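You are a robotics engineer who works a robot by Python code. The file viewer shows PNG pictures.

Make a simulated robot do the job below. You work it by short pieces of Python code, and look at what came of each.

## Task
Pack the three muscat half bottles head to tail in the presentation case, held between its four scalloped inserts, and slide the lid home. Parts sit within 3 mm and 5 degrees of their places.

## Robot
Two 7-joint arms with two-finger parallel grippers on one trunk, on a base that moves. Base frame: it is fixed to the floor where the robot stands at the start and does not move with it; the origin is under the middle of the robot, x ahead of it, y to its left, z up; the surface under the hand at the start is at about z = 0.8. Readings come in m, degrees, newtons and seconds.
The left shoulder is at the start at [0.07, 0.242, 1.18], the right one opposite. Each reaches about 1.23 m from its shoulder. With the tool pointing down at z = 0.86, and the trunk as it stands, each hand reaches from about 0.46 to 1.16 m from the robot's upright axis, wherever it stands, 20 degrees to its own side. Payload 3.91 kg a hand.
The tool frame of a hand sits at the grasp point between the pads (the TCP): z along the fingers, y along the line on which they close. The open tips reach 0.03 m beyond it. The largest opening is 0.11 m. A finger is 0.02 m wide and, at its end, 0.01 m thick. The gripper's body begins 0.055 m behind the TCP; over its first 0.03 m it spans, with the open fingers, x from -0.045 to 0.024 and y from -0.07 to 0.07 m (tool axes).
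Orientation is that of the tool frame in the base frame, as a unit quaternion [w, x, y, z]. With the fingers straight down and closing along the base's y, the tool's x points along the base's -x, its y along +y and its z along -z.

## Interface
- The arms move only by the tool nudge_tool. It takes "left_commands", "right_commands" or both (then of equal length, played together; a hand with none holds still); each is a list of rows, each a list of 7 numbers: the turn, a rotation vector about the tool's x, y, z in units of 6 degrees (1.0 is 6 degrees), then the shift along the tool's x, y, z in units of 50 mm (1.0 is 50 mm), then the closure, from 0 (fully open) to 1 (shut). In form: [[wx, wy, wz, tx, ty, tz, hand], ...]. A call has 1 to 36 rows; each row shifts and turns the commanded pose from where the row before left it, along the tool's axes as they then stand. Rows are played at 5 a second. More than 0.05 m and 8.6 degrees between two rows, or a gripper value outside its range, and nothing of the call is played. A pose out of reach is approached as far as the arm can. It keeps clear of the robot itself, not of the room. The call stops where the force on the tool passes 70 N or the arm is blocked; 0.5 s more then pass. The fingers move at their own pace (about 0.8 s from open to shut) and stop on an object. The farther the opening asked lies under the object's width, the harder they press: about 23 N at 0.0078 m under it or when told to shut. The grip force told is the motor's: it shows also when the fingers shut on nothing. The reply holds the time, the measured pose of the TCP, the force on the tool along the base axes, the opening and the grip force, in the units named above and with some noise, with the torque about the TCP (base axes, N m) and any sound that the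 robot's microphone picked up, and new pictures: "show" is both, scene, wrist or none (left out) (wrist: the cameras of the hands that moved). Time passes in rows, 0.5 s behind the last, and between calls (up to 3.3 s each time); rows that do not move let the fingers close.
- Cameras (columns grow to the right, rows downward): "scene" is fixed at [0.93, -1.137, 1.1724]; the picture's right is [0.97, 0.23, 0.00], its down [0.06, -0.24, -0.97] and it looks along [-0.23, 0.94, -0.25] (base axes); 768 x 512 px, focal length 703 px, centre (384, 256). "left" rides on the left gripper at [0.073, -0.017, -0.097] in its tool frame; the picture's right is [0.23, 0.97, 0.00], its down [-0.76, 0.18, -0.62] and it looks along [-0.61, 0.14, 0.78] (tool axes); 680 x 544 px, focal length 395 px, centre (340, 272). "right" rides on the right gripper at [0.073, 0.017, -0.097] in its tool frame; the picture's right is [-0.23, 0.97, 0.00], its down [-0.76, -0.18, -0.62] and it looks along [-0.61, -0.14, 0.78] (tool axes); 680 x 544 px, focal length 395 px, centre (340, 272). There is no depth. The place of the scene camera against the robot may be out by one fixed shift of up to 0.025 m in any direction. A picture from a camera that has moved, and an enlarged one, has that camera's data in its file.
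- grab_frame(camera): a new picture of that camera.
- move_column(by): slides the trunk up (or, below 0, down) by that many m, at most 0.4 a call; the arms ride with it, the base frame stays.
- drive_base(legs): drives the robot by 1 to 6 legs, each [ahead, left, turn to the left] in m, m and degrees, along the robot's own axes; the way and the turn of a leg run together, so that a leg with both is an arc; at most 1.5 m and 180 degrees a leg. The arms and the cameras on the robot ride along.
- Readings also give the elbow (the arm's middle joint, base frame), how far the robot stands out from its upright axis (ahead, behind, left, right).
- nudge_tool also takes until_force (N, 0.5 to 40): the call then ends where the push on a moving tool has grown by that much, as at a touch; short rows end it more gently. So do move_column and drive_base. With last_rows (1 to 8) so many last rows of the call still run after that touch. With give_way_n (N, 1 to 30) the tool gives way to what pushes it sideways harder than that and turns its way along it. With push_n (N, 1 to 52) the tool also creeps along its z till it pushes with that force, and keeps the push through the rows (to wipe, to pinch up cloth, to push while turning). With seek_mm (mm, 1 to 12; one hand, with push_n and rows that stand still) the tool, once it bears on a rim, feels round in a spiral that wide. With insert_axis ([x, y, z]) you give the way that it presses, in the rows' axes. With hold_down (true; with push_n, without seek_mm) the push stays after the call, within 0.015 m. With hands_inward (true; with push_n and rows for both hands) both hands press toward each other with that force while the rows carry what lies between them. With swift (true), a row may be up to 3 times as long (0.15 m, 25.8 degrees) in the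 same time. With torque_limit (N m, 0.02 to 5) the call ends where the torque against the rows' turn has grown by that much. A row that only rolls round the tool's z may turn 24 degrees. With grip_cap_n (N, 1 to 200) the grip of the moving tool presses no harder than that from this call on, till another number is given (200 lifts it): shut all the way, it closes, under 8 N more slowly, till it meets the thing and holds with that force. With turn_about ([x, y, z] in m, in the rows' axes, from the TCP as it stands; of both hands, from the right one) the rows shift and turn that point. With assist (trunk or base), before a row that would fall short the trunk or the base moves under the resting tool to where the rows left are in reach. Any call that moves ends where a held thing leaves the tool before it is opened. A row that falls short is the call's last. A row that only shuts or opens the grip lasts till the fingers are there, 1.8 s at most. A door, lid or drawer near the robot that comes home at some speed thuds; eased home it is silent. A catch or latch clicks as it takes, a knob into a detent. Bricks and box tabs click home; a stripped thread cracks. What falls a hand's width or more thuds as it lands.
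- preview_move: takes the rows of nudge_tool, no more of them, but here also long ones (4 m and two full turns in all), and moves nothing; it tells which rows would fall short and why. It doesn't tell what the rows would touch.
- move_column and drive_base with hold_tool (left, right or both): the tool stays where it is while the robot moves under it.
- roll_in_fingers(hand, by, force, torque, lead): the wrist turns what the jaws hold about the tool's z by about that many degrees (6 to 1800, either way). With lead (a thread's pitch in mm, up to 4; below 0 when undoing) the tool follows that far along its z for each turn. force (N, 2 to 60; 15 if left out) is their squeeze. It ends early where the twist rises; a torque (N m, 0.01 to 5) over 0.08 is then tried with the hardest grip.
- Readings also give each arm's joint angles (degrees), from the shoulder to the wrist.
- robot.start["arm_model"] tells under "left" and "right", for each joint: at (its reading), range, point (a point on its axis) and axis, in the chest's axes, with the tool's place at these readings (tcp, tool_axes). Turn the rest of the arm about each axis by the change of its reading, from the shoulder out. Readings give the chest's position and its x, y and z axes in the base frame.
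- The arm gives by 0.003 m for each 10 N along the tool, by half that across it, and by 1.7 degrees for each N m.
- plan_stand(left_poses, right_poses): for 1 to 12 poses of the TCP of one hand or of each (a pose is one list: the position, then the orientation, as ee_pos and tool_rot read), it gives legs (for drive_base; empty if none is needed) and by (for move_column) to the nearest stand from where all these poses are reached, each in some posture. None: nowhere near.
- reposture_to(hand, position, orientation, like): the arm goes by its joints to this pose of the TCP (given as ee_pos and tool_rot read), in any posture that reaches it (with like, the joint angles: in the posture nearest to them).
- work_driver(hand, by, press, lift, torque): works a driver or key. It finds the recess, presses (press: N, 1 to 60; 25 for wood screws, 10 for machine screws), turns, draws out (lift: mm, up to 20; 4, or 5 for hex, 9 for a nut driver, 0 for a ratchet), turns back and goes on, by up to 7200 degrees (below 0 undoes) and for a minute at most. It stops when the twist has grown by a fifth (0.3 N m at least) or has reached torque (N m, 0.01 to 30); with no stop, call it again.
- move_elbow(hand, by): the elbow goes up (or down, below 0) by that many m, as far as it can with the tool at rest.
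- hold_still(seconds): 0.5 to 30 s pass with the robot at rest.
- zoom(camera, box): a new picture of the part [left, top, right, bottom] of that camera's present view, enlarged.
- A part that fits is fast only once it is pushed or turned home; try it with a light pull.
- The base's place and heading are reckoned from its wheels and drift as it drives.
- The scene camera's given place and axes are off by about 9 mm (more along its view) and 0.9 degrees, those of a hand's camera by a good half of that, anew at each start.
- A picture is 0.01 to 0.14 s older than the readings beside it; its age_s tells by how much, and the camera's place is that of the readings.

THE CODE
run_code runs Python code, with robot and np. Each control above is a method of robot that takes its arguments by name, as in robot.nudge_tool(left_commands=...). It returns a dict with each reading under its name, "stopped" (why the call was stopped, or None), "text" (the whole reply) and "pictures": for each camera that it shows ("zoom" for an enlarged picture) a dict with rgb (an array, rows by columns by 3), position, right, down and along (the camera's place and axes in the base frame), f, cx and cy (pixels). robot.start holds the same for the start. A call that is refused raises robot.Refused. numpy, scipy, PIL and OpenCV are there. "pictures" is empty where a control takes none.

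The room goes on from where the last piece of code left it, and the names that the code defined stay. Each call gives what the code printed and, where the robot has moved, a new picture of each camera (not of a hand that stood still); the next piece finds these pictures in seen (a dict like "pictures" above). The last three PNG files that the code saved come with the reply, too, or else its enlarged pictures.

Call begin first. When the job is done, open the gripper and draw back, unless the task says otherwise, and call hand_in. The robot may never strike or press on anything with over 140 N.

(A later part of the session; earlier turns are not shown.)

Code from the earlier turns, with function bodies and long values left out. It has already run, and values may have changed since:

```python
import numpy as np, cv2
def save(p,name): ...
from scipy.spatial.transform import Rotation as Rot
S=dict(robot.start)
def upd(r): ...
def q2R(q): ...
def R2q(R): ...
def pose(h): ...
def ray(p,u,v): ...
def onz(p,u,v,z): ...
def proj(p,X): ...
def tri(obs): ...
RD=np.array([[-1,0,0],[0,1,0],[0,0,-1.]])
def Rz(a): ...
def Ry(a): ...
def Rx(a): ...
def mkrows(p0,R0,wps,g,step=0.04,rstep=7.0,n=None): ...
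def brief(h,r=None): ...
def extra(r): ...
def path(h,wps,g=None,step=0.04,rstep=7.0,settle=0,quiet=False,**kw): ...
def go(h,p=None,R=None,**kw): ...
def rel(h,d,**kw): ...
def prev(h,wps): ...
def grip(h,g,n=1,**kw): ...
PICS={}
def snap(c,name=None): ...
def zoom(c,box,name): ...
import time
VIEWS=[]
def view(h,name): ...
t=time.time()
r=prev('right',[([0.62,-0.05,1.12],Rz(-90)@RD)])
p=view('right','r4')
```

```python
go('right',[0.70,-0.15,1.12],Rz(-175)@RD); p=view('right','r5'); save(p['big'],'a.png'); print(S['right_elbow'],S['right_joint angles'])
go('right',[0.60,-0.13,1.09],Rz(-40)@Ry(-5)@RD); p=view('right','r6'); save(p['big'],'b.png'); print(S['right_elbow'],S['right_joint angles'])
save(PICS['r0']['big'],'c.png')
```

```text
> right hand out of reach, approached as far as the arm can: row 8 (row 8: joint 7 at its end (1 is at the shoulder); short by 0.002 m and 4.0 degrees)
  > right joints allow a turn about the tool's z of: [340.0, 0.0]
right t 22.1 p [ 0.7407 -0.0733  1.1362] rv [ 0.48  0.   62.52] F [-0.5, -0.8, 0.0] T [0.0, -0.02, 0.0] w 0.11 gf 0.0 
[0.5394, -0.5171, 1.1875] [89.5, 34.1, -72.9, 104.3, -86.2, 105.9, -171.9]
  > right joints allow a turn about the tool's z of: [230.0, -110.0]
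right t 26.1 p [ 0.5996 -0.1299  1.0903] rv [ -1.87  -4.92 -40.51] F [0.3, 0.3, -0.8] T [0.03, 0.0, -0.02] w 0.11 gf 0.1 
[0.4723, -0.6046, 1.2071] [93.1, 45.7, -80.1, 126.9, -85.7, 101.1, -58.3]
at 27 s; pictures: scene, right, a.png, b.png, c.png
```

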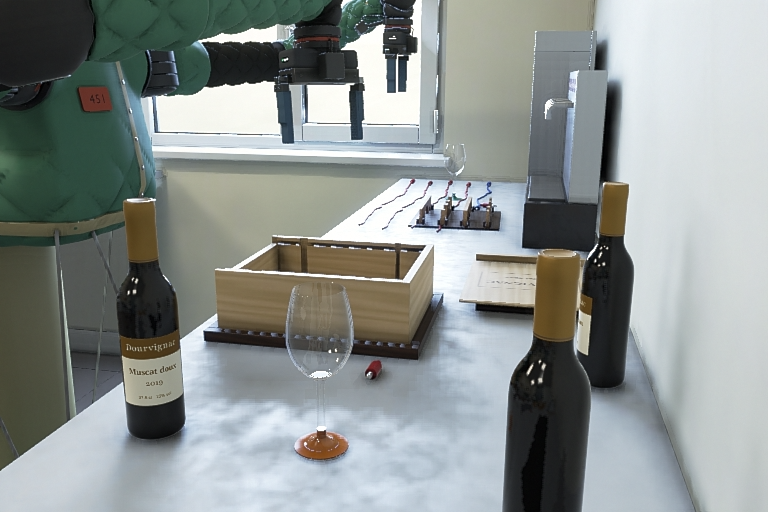

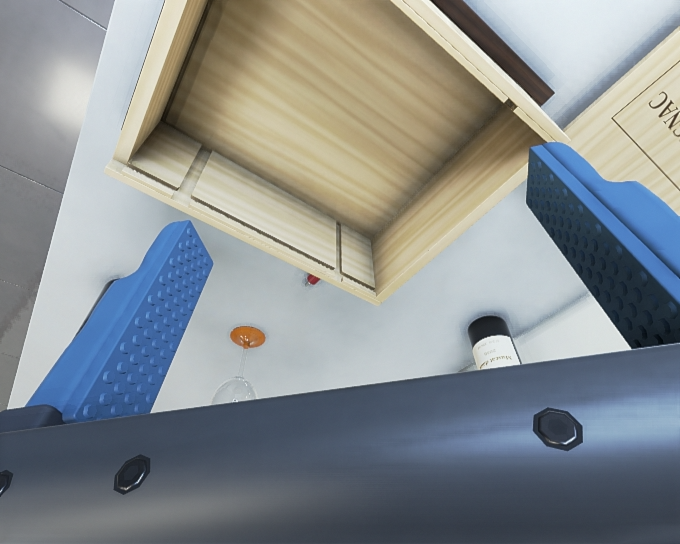

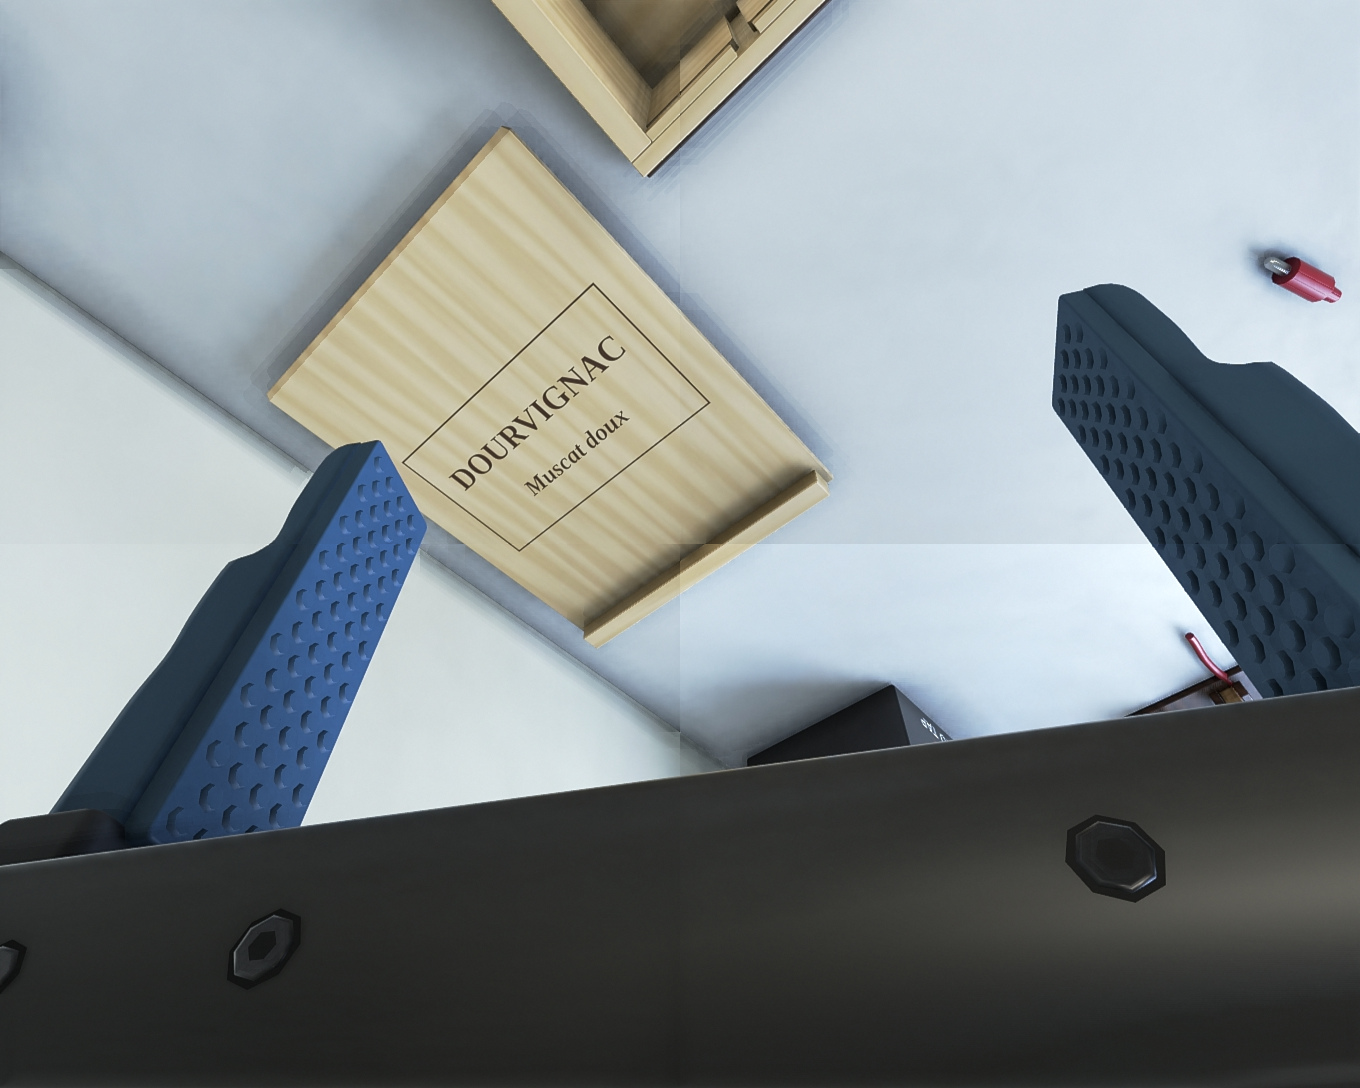

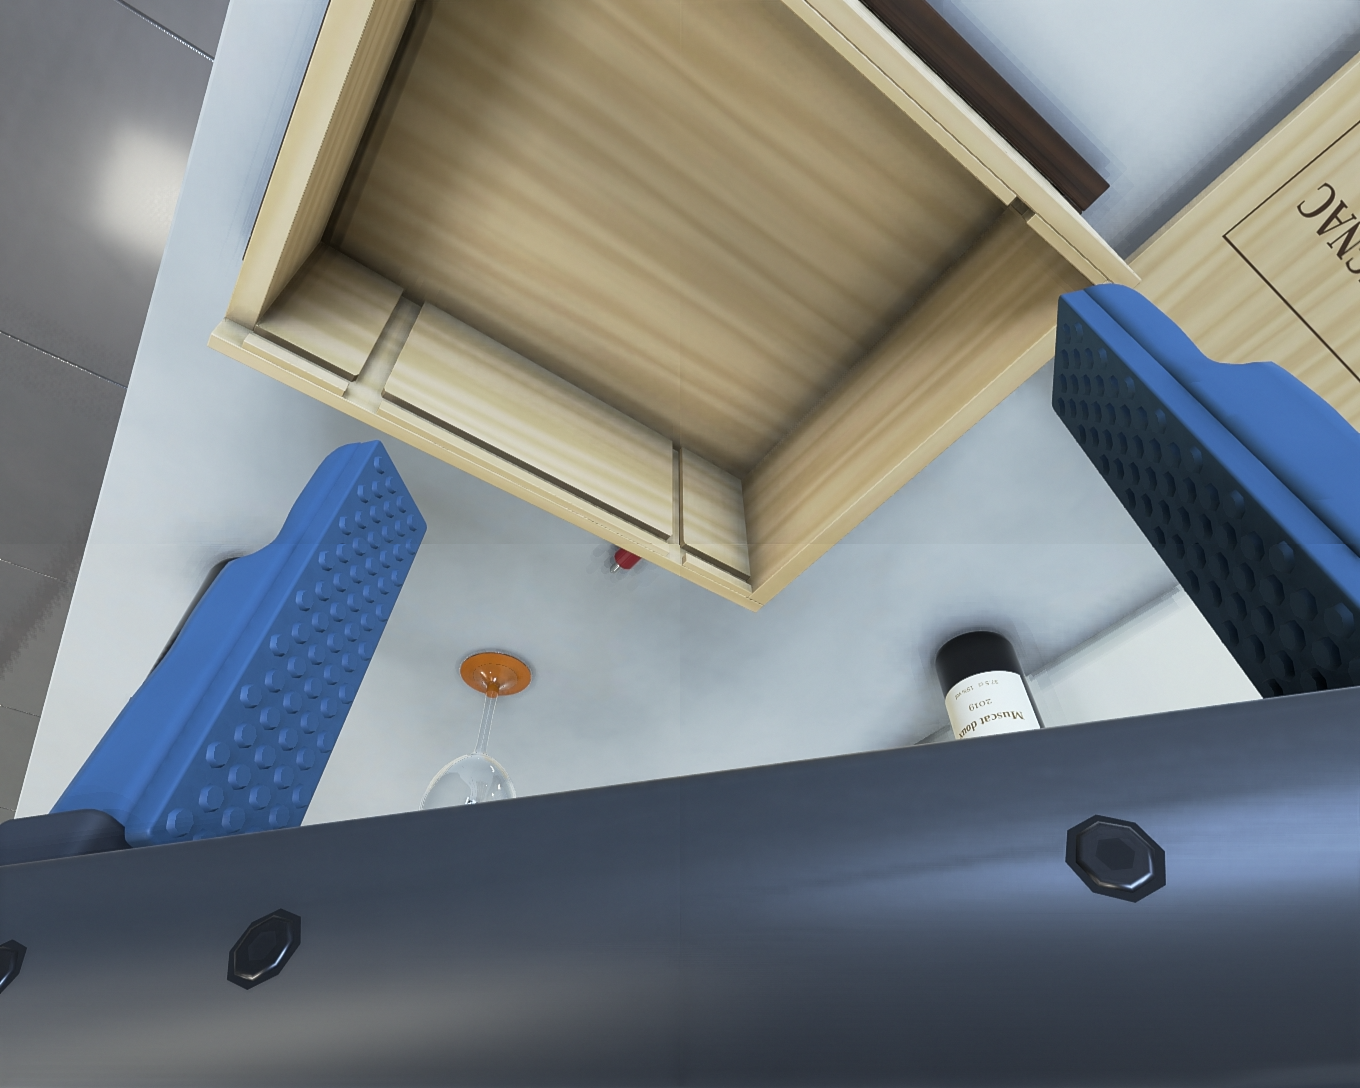

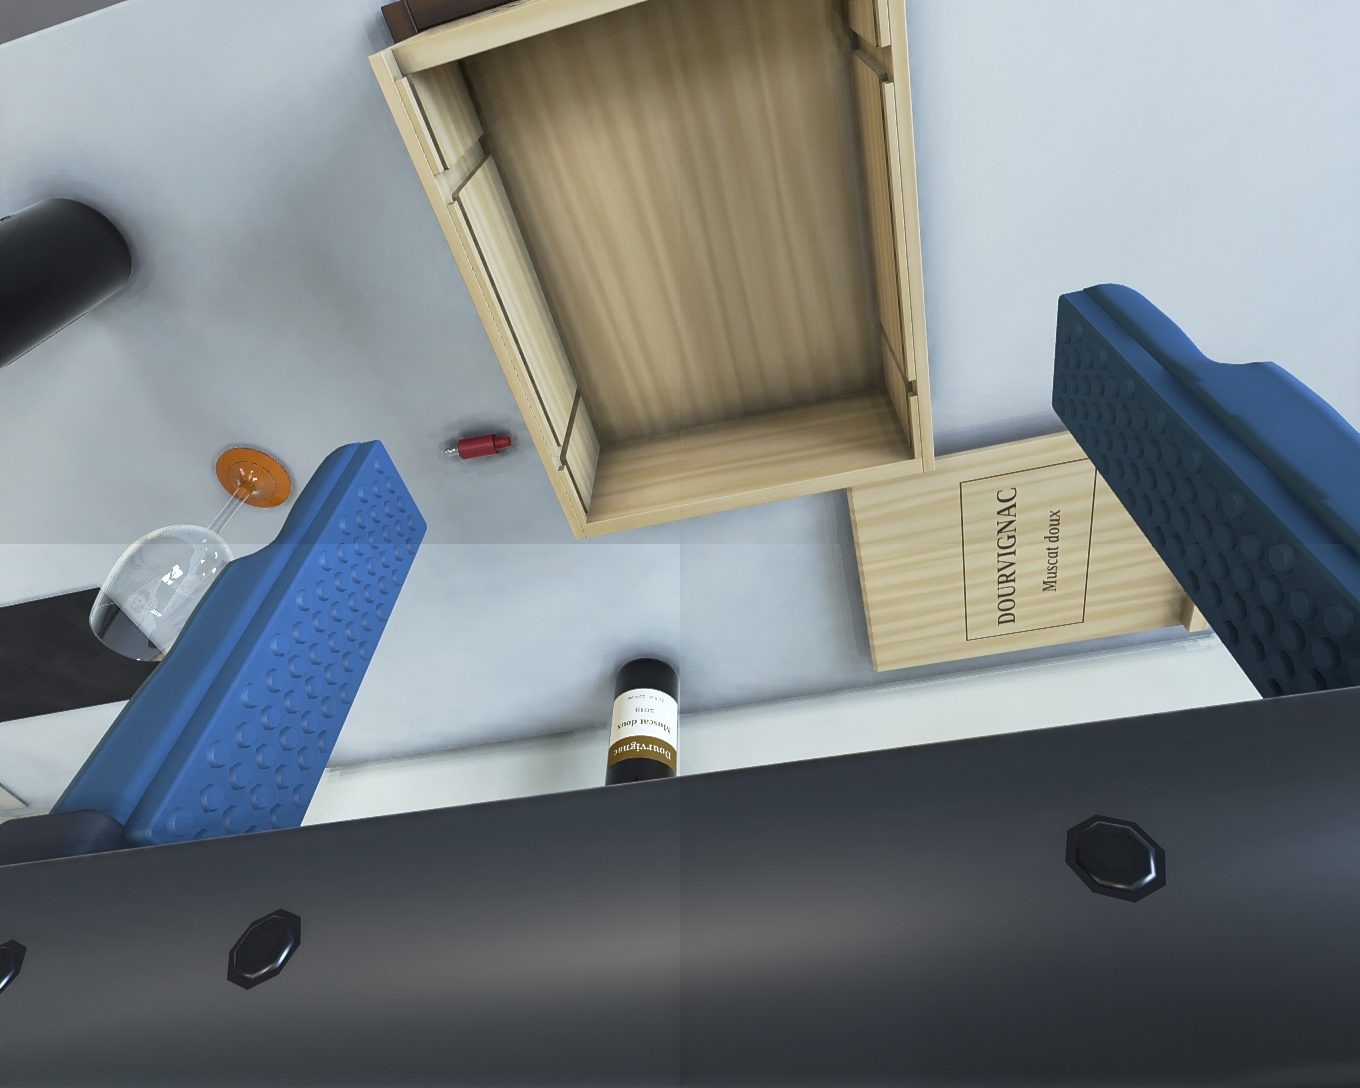

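```python
from scipy.optimize import least_squares
OBS={'r0':dict(NR=(369,57),FR=(577,539),FL=(934,470),a=(960,482),b=(967,640),c=(1084,622)),
'r1':dict(NR=(421,371),NL=(965,239),BNL=(947,187)),
'r2':dict(NL=(391,243),FL=(1134,39),FR=(1091,547),NR=(577,638),BNL=(399,159)),
'r3':dict(FR=(401,284),FL=(770,550),NL=(1281,130),a=(722,565),b=(579,686),c=(669,736),d=(816,629)),
'r4':dict(FR=(53,195),FL=(604,153),a=(694,260),b=(710,515),c=(855,508),d=(875,247),BFL=(654,142)),
'r5':dict(FL=(647,177),a=(593,283),b=(402,462),c=(519,551),d=(709,402)),
'r6':dict(NR=(208,343),FR=(755,611),FL=(1141,280),a=(1224,236),BFL=(1110,186))}
CAL={'left':np.zeros(6),'right':np.zeros(6),'scene':np.zeros(6)}
def cor(p,c=None,h=None):
    if c is None:c=CAL[h or p['hand']]
    R=np.array([p['right'],p['down'],p['along']]).T
    U,_,Vt=np.linalg.svd(R);R=U@Vt
    R2=R@Rot.from_rotvec(c[3:6]).as_matrix()
    q=dict(p);q['position']=np.array(p['position'])+R@c[:3];q['right'],q['down'],q['along']=R2.T
    return q
def BA(OBS,hands=('right',),fixed={}):
    names=sorted({n for o in OBS.values() for n in o if n not in fixed})
    X0=[tri([(cor(PICS[v]['big']),*o[n]) for v,o in OBS.items() if n in o])[0] for n in names]
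    def un(x):
        c=dict(CAL)
        for i,h in enumerate(hands):c[h]=x[6*i:6*i+6]
        X=dict(zip(names,x[6*len(hands):].reshape(-1,3)));X.update(fixed);return c,X
    def f(x):
        c,X=un(x);res=[]
        for v,o in OBS.items():
            q=cor(PICS[v]['big'],c[PICS[v]['hand']])
            for n,uv in o.items():res+=list(proj(q,X[n])-uv)
        for h in hands:res+=list(c[h][:3]/0.005)+list(c[h][3:]/0.01)
        return np.array(res)
    s=least_squares(f,np.concatenate([CAL[h] for h in hands]+[np.ravel(X0)]),x_scale=0.001)
    c,X=un(s.x);r=s.fun[:-6*len(hands)];print('rms',r.std())
    cov=np.linalg.inv(s.jac.T@s.jac)*r.var();print('sd',np.sqrt(np.diag(cov))[:6*len(hands)])
    i=0
    for v,o in OBS.items():
        print(v,{n:tuple(r[2*(i+k):2*(i+k)+2].round(1).tolist()) for k,n in enumerate(o)});i+=len(o)
    return c,X
c,X=BA(OBS);print(c);
for n in X:print(n,X[n])
```

```text
rms 0.8021821537590567
sd [0.0004 0.0007 0.0007 0.0013 0.001  0.0008]
r0 {'NR': (-0.4, -2.1), 'FR': (-0.6, 0.7), 'FL': (1.2, -0.0), 'a': (0.6, 1.2), 'b': (-0.4, 1.1), 'c': (-0.5, 0.7)}
r1 {'NR': (1.4, -0.4), 'NL': (0.1, 0.6), 'BNL': (-0.2, 0.2)}
r2 {'NL': (-0.9, -0.0), 'FL': (0.2, -0.7), 'FR': (-0.9, -0.8), 'NR': (0.3, -0.9), 'BNL': (-0.2, -0.1)}
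r3 {'FR': (0.2, -0.9), 'FL': (0.7, -0.4), 'NL': (-0.4, -0.3), 'a': (0.1, -0.9), 'b': (-0.7, -0.7), 'c': (-0.2, -0.6), 'd': (-0.1, -0.4)}
r4 {'FR': (0.4, -0.5), 'FL': (-0.1, -1.8), 'a': (0.3, -0.2), 'b': (-0.3, -0.2), 'c': (0.0, -0.4), 'd': (-0.4, -0.0), 'BFL': (0.1, -0.0)}
r5 {'FL': (-2.1, 0.1), 'a': (0.6, 1.1), 'b': (1.2, 0.5), 'c': (0.5, 0.7), 'd': (0.4, 0.7)}
r6 {'NR': (0.5, 2.7), 'FR': (1.5, 1.8), 'FL': (-0.2, 0.7), 'a': (-1.0, 0.3), 'BFL': (-0.1, 0.1)}
{'left': array([0., 0., 0., 0., 0., 0.]), 'right': array([-0.0043, -0.0033,  0.0157, -0.0034, -0.0106, -0.0031]), 'scene': array([0., 0., 0., 0., 0., 0.])}
BFL [ 0.7799 -0.0599  0.8073]
BNL [ 0.4778 -0.065   0.8073]
FL [ 0.7646 -0.0755  0.8922]
FR [ 0.7681 -0.2982  0.8923]
NL [ 0.4933 -0.0799  0.8924]
NR [ 0.4963 -0.3031  0.8908]
a [ 0.834  -0.0431  0.8174]
b [ 0.998  -0.0407  0.8171]
c [0.9982 0.0525 0.8156]
d [0.8327 0.0488 0.8172]
at 27 s; pictures: none, as the robot has not moved
```

```python
p=PICS['r4']['big'];tp,tR=p['tool']
for cc in (np.zeros(6),c['right']):
    q=cor(p,cc)
    print('cam in tool',tR.T@(q['position']-tp))
    for y in(-.055,.055):
        for x in (.01,-.01):
            print(x,y,proj(q,tp+tR@np.array([x,y,0.03])))
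    for uv,y in [((379,441),-.055),((427,527),-.055),((1059,296),.055),((1053,405),.055)]:
        o,d=ray(q,*uv);o=tR.T@(o-tp);d=tR.T@d;print(uv,o+d*(y-o[1])/d[1])
names=sorted(X)
def f(x,use):
    XX=dict(zip(names,x[8:].reshape(-1,3)));res=[]
    for v,o in OBS.items():
        q=cor(PICS[v]['big'],x[:6])
        for n,uv in o.items():
            w=(proj(q,XX[n])-[680,544]);w=w*(1+use[0]*x[6]+use[1]*x[7]*(w@w)/790**2)
            res+=list(w+[680,544]-uv)
    return np.array(res+list(x[:3]/.005)+list(x[3:6]/.01)+list(x[6:8]/.1))
for use in[(1,0),(0,1),(1,1)]:
    s=least_squares(f,np.concatenate([c['right'],[0,0],np.ravel([X[n] for n in names])]),x_scale=.001,args=(use,))
    print(use,s.fun[:-8].std(),s.x[:8],s.x[8:].reshape(-1,3)[2:7].ravel())
```

```text
cam in tool [ 0.073   0.019  -0.0993]
0.01 -0.055 [374.5458 442.9533]
-0.01 -0.055 [419.5733 524.8996]
0.01 0.055 [969.2026 315.7666]
-0.01 0.055 [969.7903 416.8654]
(379, 441) [ 0.0093 -0.055   0.0318]
(427, 527) [-0.0123 -0.055   0.0322]
(1059, 296) [ 0.0283  0.055  -0.0074]
(1053, 405) [ 0.0136  0.055  -0.0078]
cam in tool [ 0.0669  0.0132 -0.085 ]
0.01 -0.055 [373.7932 447.109 ]
-0.01 -0.055 [423.9994 537.0724]
0.01 0.055 [1047.2949  304.3366]
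-0.01 0.055 [1041.1719  419.1072]
(379, 441) [ 0.0097 -0.055   0.0325]
(427, 527) [-0.0097 -0.055   0.0327]
(1059, 296) [0.013  0.055  0.0257]
(1053, 405) [-0.0047  0.055   0.0254]
(1, 0) 0.7942260805767213 [-0.0047 -0.0033  0.0143 -0.0029 -0.0097 -0.0028  0.0051  0.    ] [ 0.7647 -0.0755  0.8918  0.7681 -0.2982  0.8921  0.4932 -0.0799  0.8922  0.4963 -0.3032  0.8904  0.8341 -0.0431  0.8171]
(0, 1) 0.8043976985258889 [-0.0042 -0.0031  0.0155 -0.0032 -0.0107 -0.0031 -0.      0.0011] [ 0.7646 -0.0755  0.8924  0.7682 -0.2982  0.8924  0.4934 -0.0798  0.8926  0.4963 -0.3031  0.8909  0.834  -0.0431  0.8175]
(1, 1) 0.7976892974120826 [-0.0046 -0.0029  0.0135 -0.0026 -0.0097 -0.0029  0.0057  0.0027] [ 0.7646 -0.0755  0.8922  0.7682 -0.2982  0.8922  0.4933 -0.0798  0.8925  0.4963 -0.3032  0.8908  0.834  -0.0432  0.8174]
at 27 s; pictures: none, as the robot has not moved
```

```python
ims=[]
for i in range(6):
    r=upd(robot.hold_still(seconds=0.5)); p=robot.grab_frame(camera='right')['pictures']['right']
    ims.append(cv2.cvtColor(p['rgb'],cv2.COLOR_RGB2GRAY).astype(np.float32)[:200,100:500])
    print(S['right_ee_pos'],S['right_tool_rot'],p['position'],p['along'],S['right_wrist_force'],S['left_ee_pos'],np.round(cv2.phaseCorrelate(ims[0],ims[-1])[0],2))
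for i in range(3):
    p=robot.grab_frame(camera='right')['pictures']['right'];print(p['position'],p['along'])
# repeat relative moves: does a call start from the commanded or the measured pose?
p0=pose('right')[0]
for i in range(4):
    r=upd(robot.nudge_tool(right_commands=[[0,0,0,0,0,0,0]]));print(pose('right')[0]-p0)
for d in (0.02,0.02,0.02,-0.02,-0.02,-0.02):
    r=upd(robot.nudge_tool(right_commands=[[0,0,0,d,0,0,0]]));print(pose('right')[1].T@(pose('right')[0]-p0))
```

```text
[0.5998, -0.1299, 1.0904] [0.042, 0.346, 0.937, -0.017] [ 0.5482 -0.0619  1.1799] [ 0.4196 -0.5462 -0.725 ] [0.2, -0.9, -0.4] [0.5772, 0.5012, 1.1501] [0. 0.]
[0.5998, -0.1299, 1.0903] [0.042, 0.346, 0.937, -0.017] [ 0.5482 -0.0619  1.1799] [ 0.4197 -0.5461 -0.725 ] [0.2, 0.1, 0.7] [0.5772, 0.5012, 1.1501] [0.01 0.03]
[0.5998, -0.1299, 1.0903] [0.042, 0.346, 0.937, -0.017] [ 0.5482 -0.0619  1.1799] [ 0.4197 -0.5461 -0.725 ] [-0.6, 0.5, 0.6] [0.5772, 0.5012, 1.1501] [0.03 0.02]
[0.5998, -0.1299, 1.0903] [0.042, 0.346, 0.937, -0.017] [ 0.5482 -0.0619  1.1799] [ 0.4197 -0.5461 -0.725 ] [-1.0, 0.5, -0.1] [0.5772, 0.5012, 1.1501] [0.03 0.01]
[0.5998, -0.1299, 1.0903] [0.042, 0.346, 0.937, -0.017] [ 0.5482 -0.0619  1.1799] [ 0.4197 -0.5461 -0.7249] [-0.3, -0.4, 0.3] [0.5772, 0.5012, 1.1501] [-0.01 -0.01]
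[0.5998, -0.1299, 1.0903] [0.042, 0.346, 0.937, -0.017] [ 0.5482 -0.0619  1.1799] [ 0.4197 -0.5461 -0.725 ] [0.7, 0.9, -0.3] [0.5772, 0.5012, 1.1501] [-0.  0.]
[ 0.5482 -0.0619  1.1799] [ 0.4197 -0.5461 -0.725 ]
[ 0.5482 -0.0619  1.1799] [ 0.4197 -0.5461 -0.725 ]
[ 0.5482 -0.0619  1.1799] [ 0.4197 -0.5461 -0.725 ]
[0. 0. 0.]
[0.     0.     0.0001]
[0. 0. 0.]
[0.     0.     0.0001]
[0.0012 0.0007 0.001 ]
[ 0.0035 -0.0004  0.0015]
[0.0023 0.0002 0.0011]
[0.0024 0.0002 0.0011]
[ 0.002   0.0013 -0.0004]
[ 0.0016  0.0014 -0.0001]
at 33 s; pictures: scene
```

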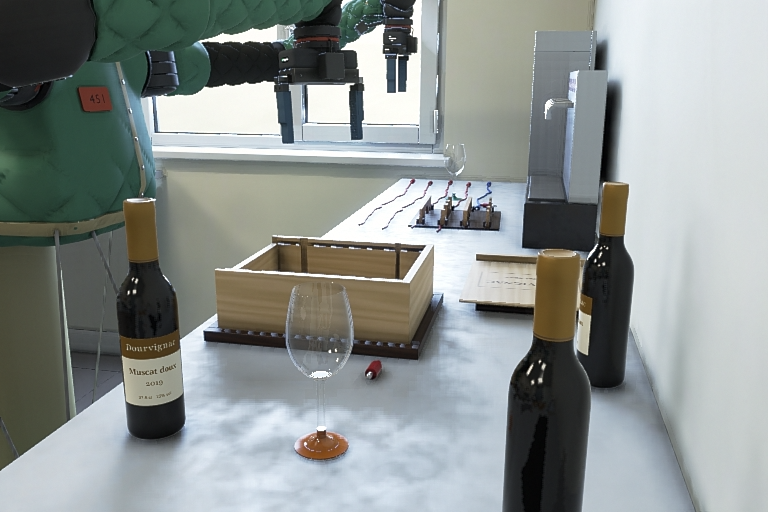

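```python
from scipy.ndimage import map_coordinates, gaussian_filter1d
MASK={}
m=np.ones((1088,1360),np.uint8)
cv2.fillPoly(m,[np.array([(0,810),(40,800),(215,555),(255,540),(325,440),(385,430),(438,527),(310,815),(1245,690),(1043,410),(1050,285),(1130,272),(1215,350),(1285,352),(1360,415),(1360,1088),(0,1088)])],0)
MASK['right']=m
def edgepts(q,A,B,w=4,mode='edge',mask=None,n=40,thr=2.0,sg=1.0):
    img=q['rgb'].astype(np.float32);H,W=img.shape[:2]
    ts=np.linspace(0.06,0.94,n);P=proj(q,np.outer(1-ts,A)+np.outer(ts,B))
    t=P[-1]-P[0];t/=np.linalg.norm(t);nn=np.array([-t[1],t[0]])
    out=[];ss=np.arange(-w-3,w+3.01,0.25)
    for c in P:
        if not(w+6<c[0]<W-w-6 and w+6<c[1]<H-w-6):continue
        if mask is not None and not mask[int(c[1]),int(c[0])]:continue
        if W==1360 and(abs(c[0]-680)<8 or abs(c[1]-544)<8):continue
        g=c[None,None]+ss[:,None,None]*nn+np.arange(-3,4)[None,:,None]*t-0.5
        pr=np.stack([map_coordinates(img[...,k],[g[...,1],g[...,0]],order=1).mean(1) for k in range(3)],1)
        if mode=='edge': e=np.linalg.norm(gaussian_filter1d(pr,4*sg,axis=0,order=1),axis=1)*4
        else: e=gaussian_filter1d(pr.mean(1),4*sg,order=2)*16
        e=e[12:-12];i=e.argmax()
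        if 0<i<len(e)-1 and e[i]>thr:
            d=(e[i-1]-e[i+1])/(2*(e[i-1]-2*e[i]+e[i+1]));out.append(c+nn*(ss[12+i]+d*.25))
    if len(out)<5:return None
    out=np.array(out);a=(out-P[0])@t;b=(out-P[0])@nn;best=None
    rng=np.random.default_rng(0)
    for _ in range(60):
        i,j=rng.choice(len(a),2,replace=False)
        k=(b[j]-b[i])/(a[j]-a[i]);inl=abs(b-b[i]-k*(a-a[i]))<0.5
        if best is None or inl.sum()>best.sum():best=inl
    if best.sum()<max(5,0.5*len(a)):return None
    k=np.polyfit(a[best],b[best],1);e=np.array([a[best].min(),a[best].max()])
    return P[0]+np.outer(e,t)+np.outer(np.polyval(k,e),nn)
def linres(q,A,B,pts):
    a,b=proj(q,[A,B]);t=(b-a)/np.linalg.norm(b-a);return (pts-a)@np.array([-t[1],t[0]])
def rect(cx,cy,z,yaw,L,W):
    R=Rz(yaw);return [np.array([cx,cy,z])+R@np.array([sx*L/2,sy*W/2,0]) for sx,sy in[(-1,-1),(1,-1),(1,1),(-1,1)]]
def model(x):
    C=rect(*x[:6]);Lr=rect(*x[6:12])
    return [(C[0],C[1],'edge'),(C[1],C[2],'edge'),(C[2],C[3],'edge')]+[(Lr[i],Lr[(i+1)%4],'ridge') for i in range(4)]
xm=np.array([0.6306,-0.1892,0.892,0.9,0.2715,0.223, 0.9157,0.0044,0.817,1.0,0.1647,0.0925])
CAL['right']=c['right'].copy()
def collect(views,xm,w=4):
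    E=[]
    for v in views:
        p=PICS[v]['big'];q=cor(p)
        for i,(A,B,md) in enumerate(model(xm)):
            e=edgepts(q,A,B,w,md,MASK.get(p['hand']))
            if e is not None:E.append((v,i,e))
    return E
E=collect(['r%d'%i for i in range(7)],xm)
def fit(E,xm,hands):
    def f(x):
        M=model(x[:12]);cs={h:x[12+6*i:18+6*i] for i,h in enumerate(hands)};res=[]
        Q={v:cor(PICS[v]['big'],cs[PICS[v]['hand']]) for v in {e[0] for e in E}}
        for v,i,e in E:res+=list(linres(Q[v],M[i][0],M[i][1],e))
        return np.array(res)
    s=least_squares(f,np.concatenate([xm]+[CAL[h] for h in hands]),x_scale=.001,loss='soft_l1',f_scale=.5)
    r=s.fun.reshape(-1,2)
    for v in sorted({e[0] for e in E}):print(v,[(e[1],*rr.round(1).tolist()) for e,rr in zip(E,r) if e[0]==v])
    print(r.std(),s.x);return s.x
x=fit(E,xm,['right'])
q=cor(PICS['r4']['big'],x[12:18]);tp,tR=q['tool'];print(tR.T@(q['position']-tp))
```

```text
r0 [(0, 0.1, 0.4), (1, 0.2, -0.8), (2, -0.5, -0.1), (3, -0.0, -0.2), (4, -0.9, -1.1), (5, -0.3, -0.6), (6, 0.8, 0.6)]
r1 [(0, -0.0, -0.4), (2, 0.1, 0.3)]
r2 [(0, -0.1, -0.1), (1, 0.4, -0.6), (2, -0.5, 0.1)]
r3 [(0, -0.1, -0.4), (1, 0.1, 0.6), (2, -0.3, -0.5), (3, -0.8, -0.6), (4, 0.1, 0.0), (5, 0.4, 0.5), (6, -0.3, -0.3)]
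r4 [(1, 0.3, 0.5), (2, 0.6, 0.7), (3, -0.4, -0.4), (4, 0.5, 0.4), (5, 0.5, 0.4), (6, -0.2, -0.2)]
r5 [(1, -0.4, -0.4), (2, -0.0, -0.0), (3, 0.4, 0.4), (4, -0.1, -0.1), (5, -0.4, -0.4), (6, 0.1, 0.3)]
r6 [(0, 1.8, 0.4), (1, -0.3, 0.5), (2, 0.2, -0.2), (3, 0.1, 0.5), (6, -0.2, -0.0)]
0.46534423487913273 [ 0.8044 -0.1864  0.8847  0.9671 -0.0759  0.223   0.915   0.0043  0.8098  0.9737  0.1639  0.092  -0.004  -0.0092  0.0219 -0.0054 -0.0107 -0.0044]
[ 0.0677  0.0137 -0.0764]
at 33 s; pictures: none, as the robot has not moved
```

```python
go('right',[0.52,-0.13,1.12],Rx(-28)@RD); p=view('right','r7'); save(p['big'],'a.png'); print(S['right_elbow'],S['right_joint angles'])
go('right',[0.58,-0.18,1.14],Rx(25)@RD); p=view('right','r8'); save(p['big'],'b.png'); print(S['right_elbow'],S['right_joint angles'])
go('right',[0.56,-0.15,1.12],Ry(-22)@Rz(10)@RD); p=view('right','r9');  print(S['right_elbow'],S['right_joint angles'])
go('right',[0.66,-0.12,1.14],Ry(28)@Rz(10)@RD); p=view('right','r10'); save(p['big'],'c.png'); print(S['right_elbow'],S['right_joint angles'])
```

```text
> right joints allow a turn about the tool's z of: [280.0, -80.0]
right t 35.2 p [ 0.5197 -0.1323  1.1189] rv [-28.13   0.     0.23] F [0.8, 0.1, 0.0] T [-0.01, 0.0, 0.01] w 0.11 gf 0.2 
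[0.4711, -0.5325, 1.399] [119.6, 36.3, -106.2, 131.6, -71.2, 104.2, -90.4]
  > right joints allow a turn about the tool's z of: [310.0, -60.0]
right t 37.8 p [ 0.5815 -0.1798  1.1408] rv [25.29  0.12  0.12] F [-1.1, -1.8, 0.8] T [-0.01, 0.01, 0.0] w 0.11 gf 0.1 
[0.3407, -0.7043, 1.2732] [109.6, 62.3, -95.0, 128.4, -64.9, 70.9, -115.4]
  > right joints allow a turn about the tool's z of: [270.0, -70.0]
right t 40.7 p [ 0.5589 -0.1484  1.1192] rv [ -1.73 -21.93  10.04] F [0.2, -1.1, 0.0] T [-0.04, 0.04, -0.01] w 0.11 gf 0.1 
[0.3959, -0.6444, 1.3397] [117.2, 51.6, -101.9, 139.0, -94.1, 82.1, -102.7]
  > right joints allow a turn about the tool's z of: [320.0, -50.0]
right t 43.8 p [ 0.6617 -0.1198  1.1405] rv [ 2.32 27.92  9.38] F [-0.5, -0.3, 0.6] T [0.03, 0.0, -0.02] w 0.11 gf 0.0 
[0.4903, -0.5576, 1.3223] [109.2, 39.3, -100.4, 105.0, -50.2, 99.9, -123.9]
at 44 s; pictures: scene, right, a.png, b.png, c.png
```

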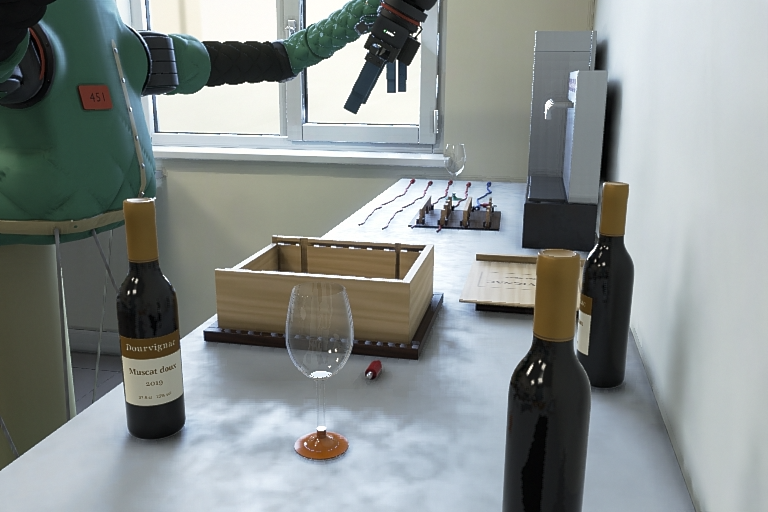

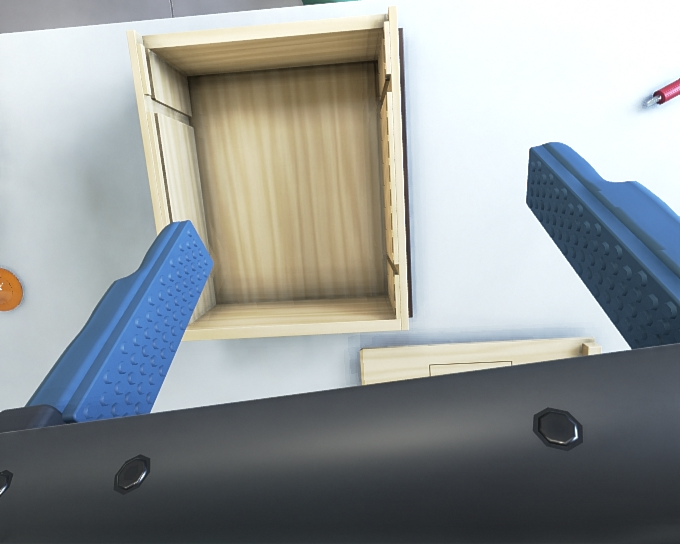

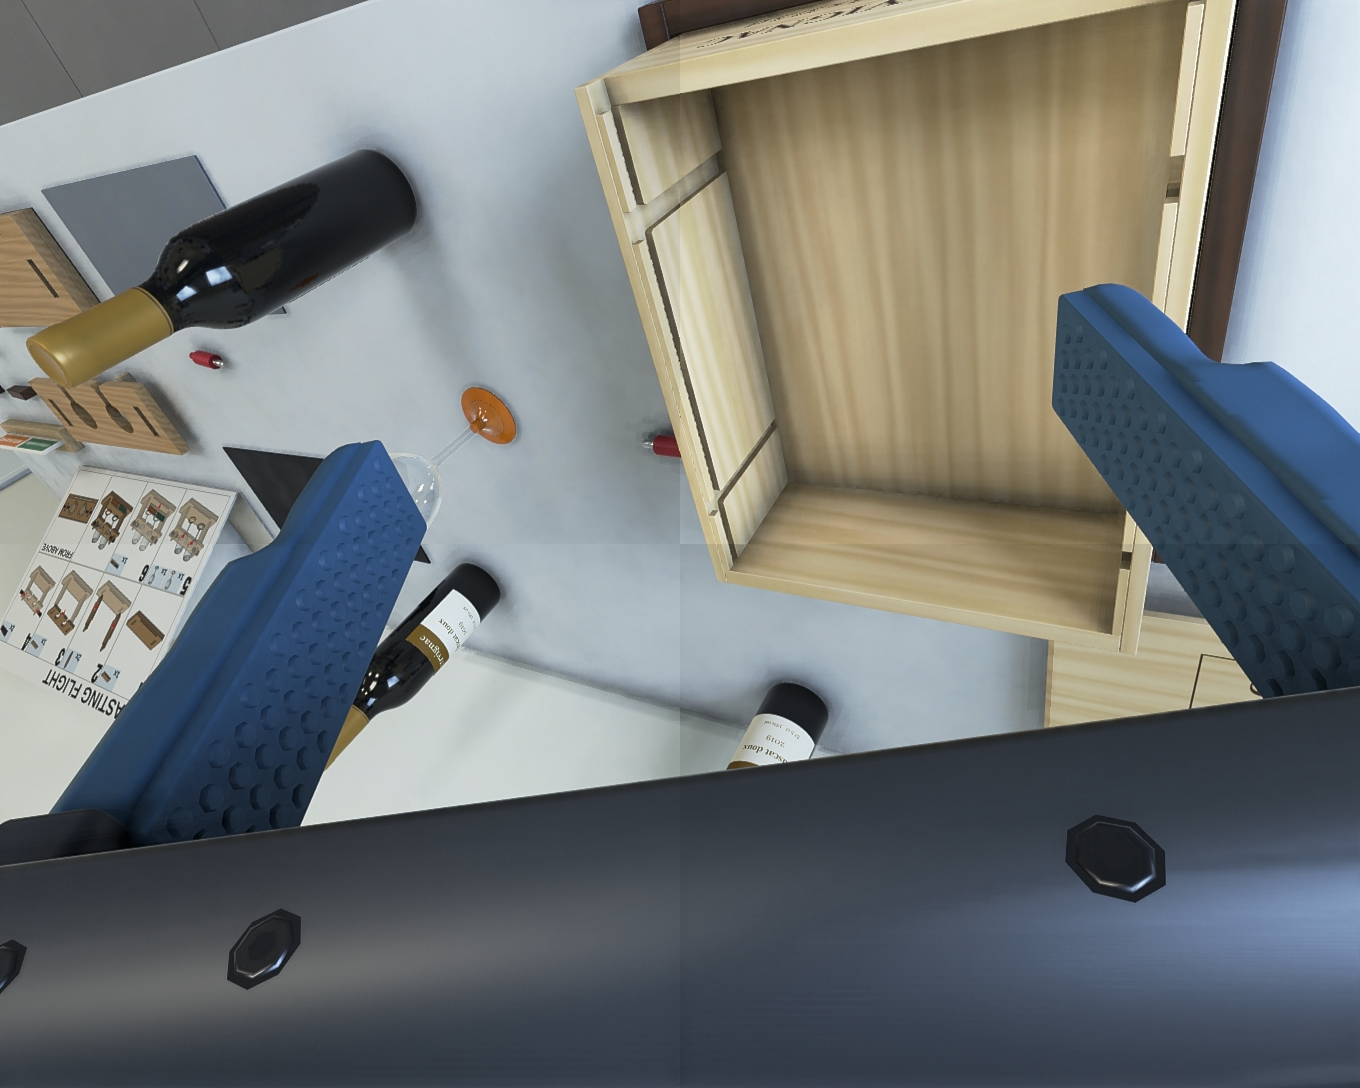

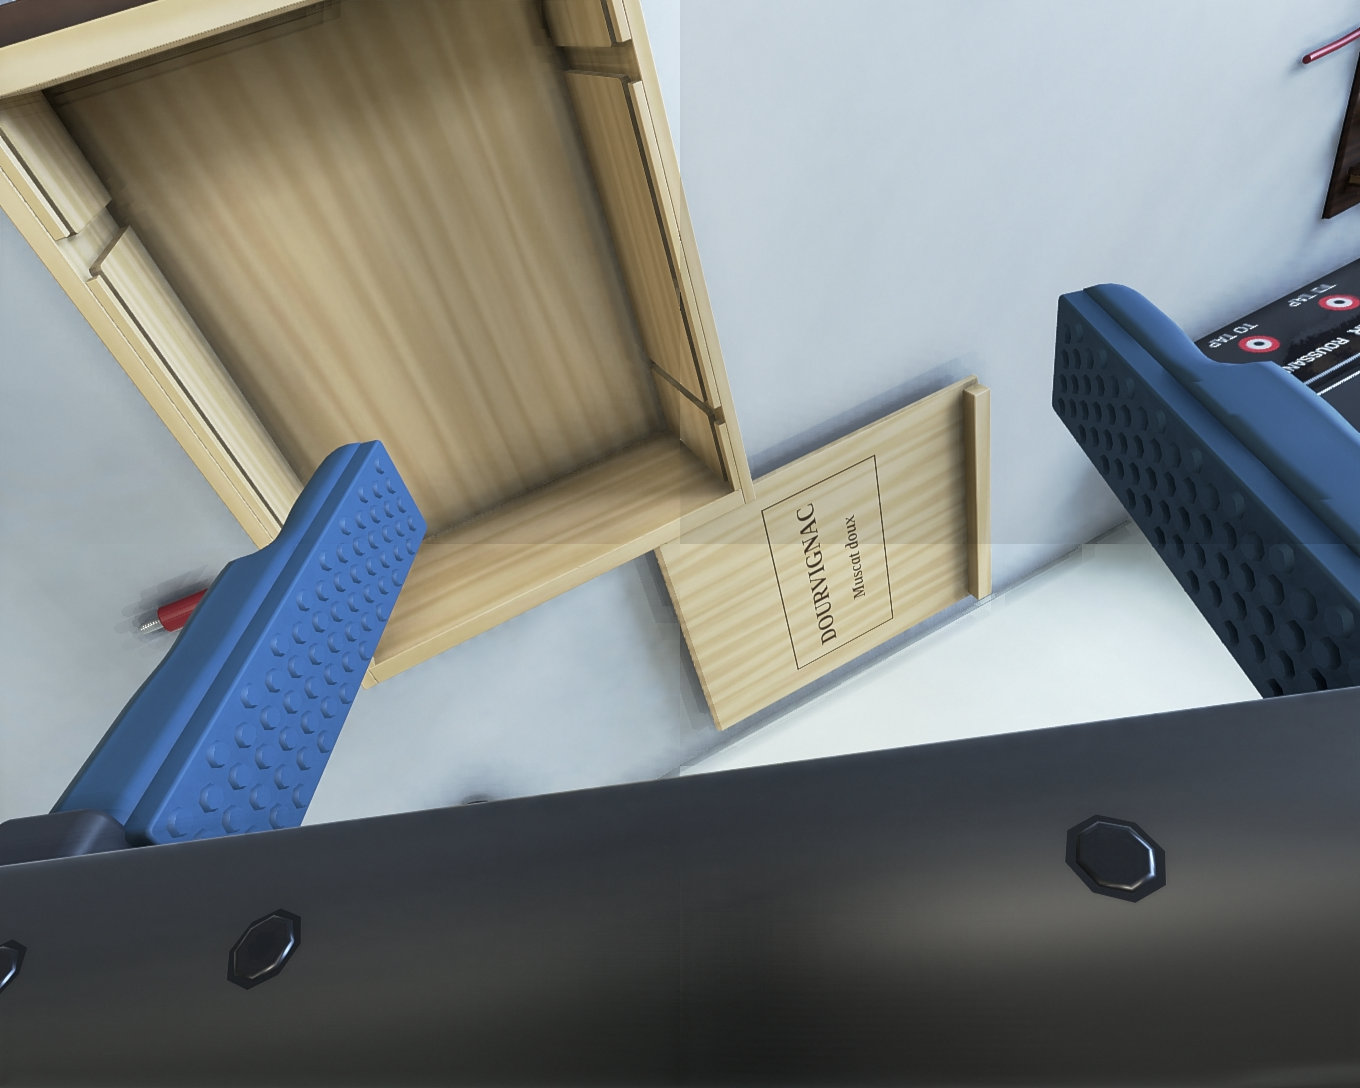

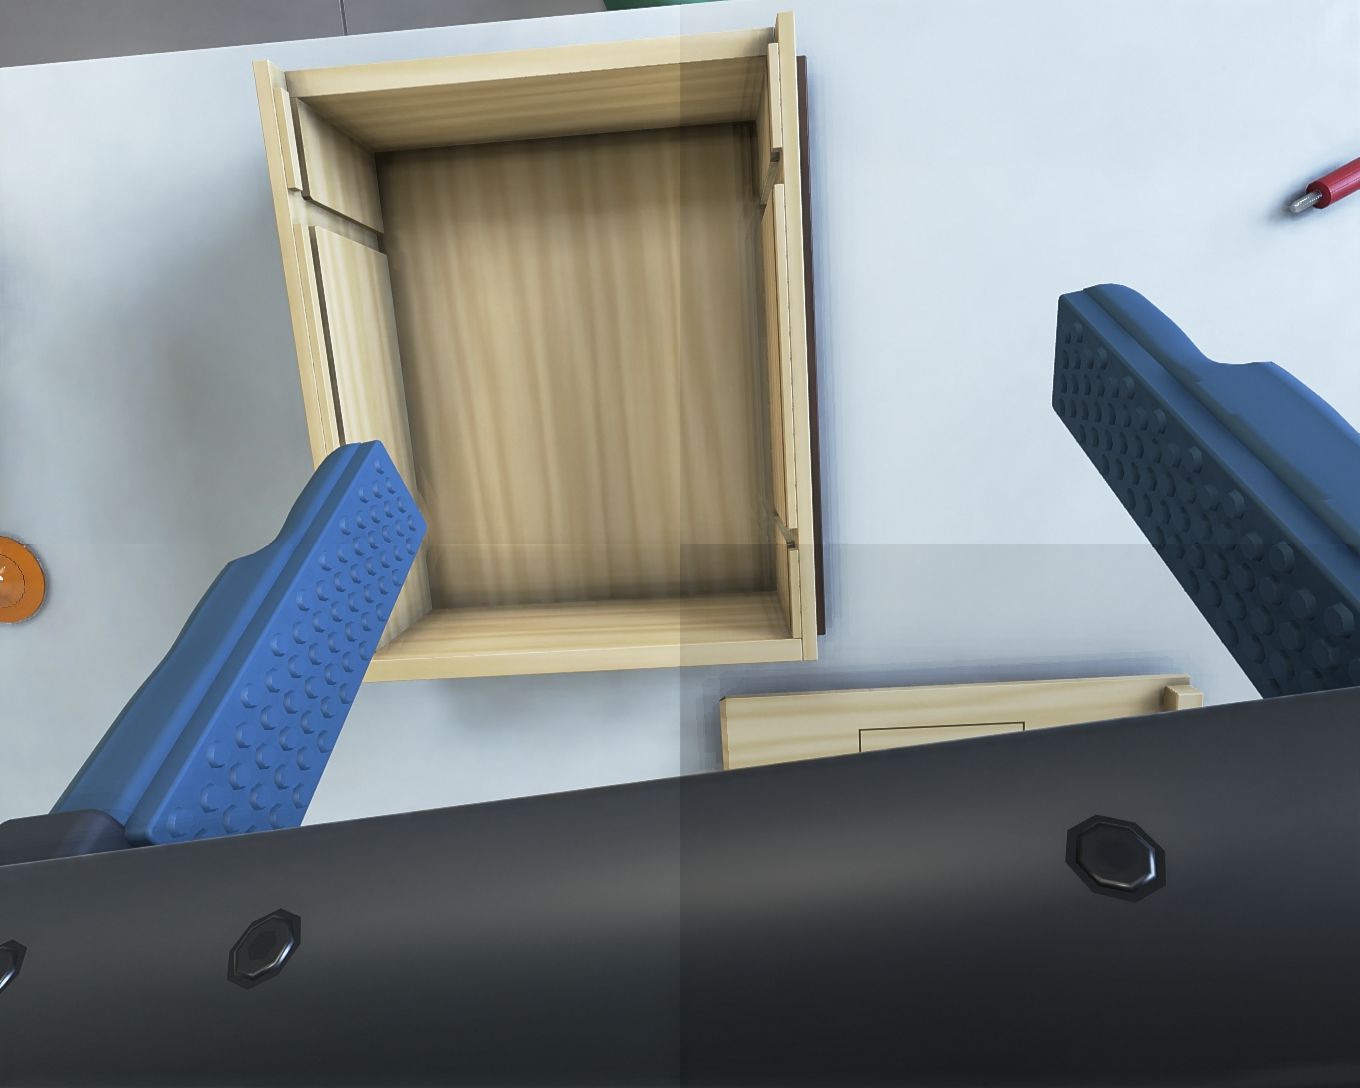

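```python
OBS['r7']=dict(NR=(575,87),FR=(720,580),FL=(1136,654),a=(1201,655))
OBS['r8']=dict(FR=(367,688),FL=(756,499),a=(762,510),b=(798,669),c=(893,618),d=(875,456))
OBS['r10']=dict(NR=(252,61),NL=(793,12),FL=(818,660),a=(860,730),d=(1024,722))
c,X=BA(OBS);print(c)
for n in X:print(n,X[n])
CAL['right']=c['right'].copy()
q=cor(PICS['r4']['big']);tp,tR=q['tool'];print(tR.T@(q['position']-tp))
go('right',[0.66,-0.12,1.14],RD)
for g,n in((0.5,'f5'),(1.0,'f10')):
    grip('right',g,n=4); p=zoom('right',[230,130,470,322],n); p['hand']='right'; p['w']=S['right_gripper_width']
grip('right',0)
```

```text
rms 1.130962370954304
sd [0.0005 0.0007 0.0003 0.0014 0.0012 0.0008]
r0 {'NR': (0.1, -0.7), 'FR': (-0.0, 0.2), 'FL': (1.6, 0.0), 'a': (1.0, 1.2), 'b': (0.2, 1.0), 'c': (0.2, 0.9)}
r1 {'NR': (-0.1, -1.2), 'NL': (-1.3, -0.5), 'BNL': (0.1, -0.1)}
r2 {'NL': (-1.1, -0.1), 'FL': (0.4, -1.7), 'FR': (-1.0, -1.1), 'NR': (-0.2, -0.8), 'BNL': (0.1, 0.0)}
r3 {'FR': (0.2, 1.0), 'FL': (0.5, 0.5), 'NL': (-1.7, 1.7), 'a': (-0.1, -0.7), 'b': (-0.6, -0.9), 'c': (-0.1, -0.9), 'd': (-0.2, -0.0)}
r4 {'FR': (0.5, -1.1), 'FL': (-0.6, -2.6), 'a': (-0.0, -1.0), 'b': (-0.1, -0.6), 'c': (0.2, -0.6), 'd': (-0.3, -0.4), 'BFL': (0.3, -0.1)}
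r5 {'FL': (-2.2, 1.0), 'a': (0.4, 1.0), 'b': (1.2, 0.5), 'c': (0.5, 0.5), 'd': (0.3, 0.9)}
r6 {'NR': (0.7, 5.2), 'FR': (1.7, 2.2), 'FL': (0.5, 2.6), 'a': (0.5, 1.9), 'BFL': (-0.1, 0.2)}
r7 {'NR': (2.5, -1.4), 'FR': (-0.0, -1.9), 'FL': (0.1, -1.5), 'a': (1.3, -2.0)}
r8 {'FR': (-1.4, 1.3), 'FL': (-1.1, 0.3), 'a': (-0.9, 1.8), 'b': (-0.5, 1.0), 'c': (-0.4, 0.7), 'd': (-0.8, 0.5)}
r10 {'NR': (0.7, -1.0), 'NL': (0.0, -1.5), 'FL': (-0.3, -1.9), 'a': (-0.2, -1.1), 'd': (0.3, -0.2)}
{'left': array([0., 0., 0., 0., 0., 0.]), 'right': array([-0.0029, -0.0011,  0.0115, -0.007 , -0.0121, -0.0053]), 'scene': array([0., 0., 0., 0., 0., 0.])}
BFL [ 0.7808 -0.0596  0.8108]
BNL [ 0.4792 -0.0654  0.8153]
FL [ 0.7643 -0.075   0.8986]
FR [ 0.7682 -0.2971  0.8986]
NL [ 0.4941 -0.0801  0.8984]
NR [ 0.4974 -0.302   0.8983]
a [ 0.8336 -0.0428  0.8242]
b [ 0.9973 -0.04    0.824 ]
c [0.9972 0.0527 0.8228]
d [0.8321 0.0487 0.8243]
[ 0.0676  0.0148 -0.0896]
  > right joints allow a turn about the tool's z of: [300.0, -60.0]
right t 45.8 p [ 0.6603 -0.1208  1.1411] rv [ 0.46 -0.23  0.11] F [0.8, -0.5, 0.1] T [0.03, 0.0, 0.0] w 0.11 gf 0.0 
  > left_mean force: [-0.09, 0.12, -0.07]
  > right_mean force: [-0.05, -0.11, 0.22]
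  > right joints allow a turn about the tool's z of: [300.0, -60.0]
right t 47.9 p [ 0.661  -0.1203  1.1415] rv [0.11 0.23 0.11] F [0.9, -0.7, 0.0] T [0.0, 0.02, -0.01] w 0.0555 gf 0.0 
  > left_mean force: [-0.05, 0.09, 0.19]
  > right_mean force: [0.09, 0.01, -0.13]
  > right joints allow a turn about the tool's z of: [300.0, -60.0]
right t 49.5 p [ 0.6604 -0.1208  1.1423] rv [ 0.23 -0.34  0.11] F [0.0, 0.7, -0.5] T [0.03, 0.01, -0.01] w 0.0001 gf 18.1 
  > left_mean force: [0.23, 0.19, -0.09]
  > right_mean force: [0.17, -0.01, 0.12]
  > right joints allow a turn about the tool's z of: [300.0, -60.0]
right t 50.7 p [ 0.6602 -0.1204  1.1409] rv [-0.11 -0.11  0.34] F [1.1, 0.2, 0.5] T [0.04, -0.02, 0.0] w 0.1098 gf 0.0
at 51 s; pictures: scene, right, f5.png, f10.png
```

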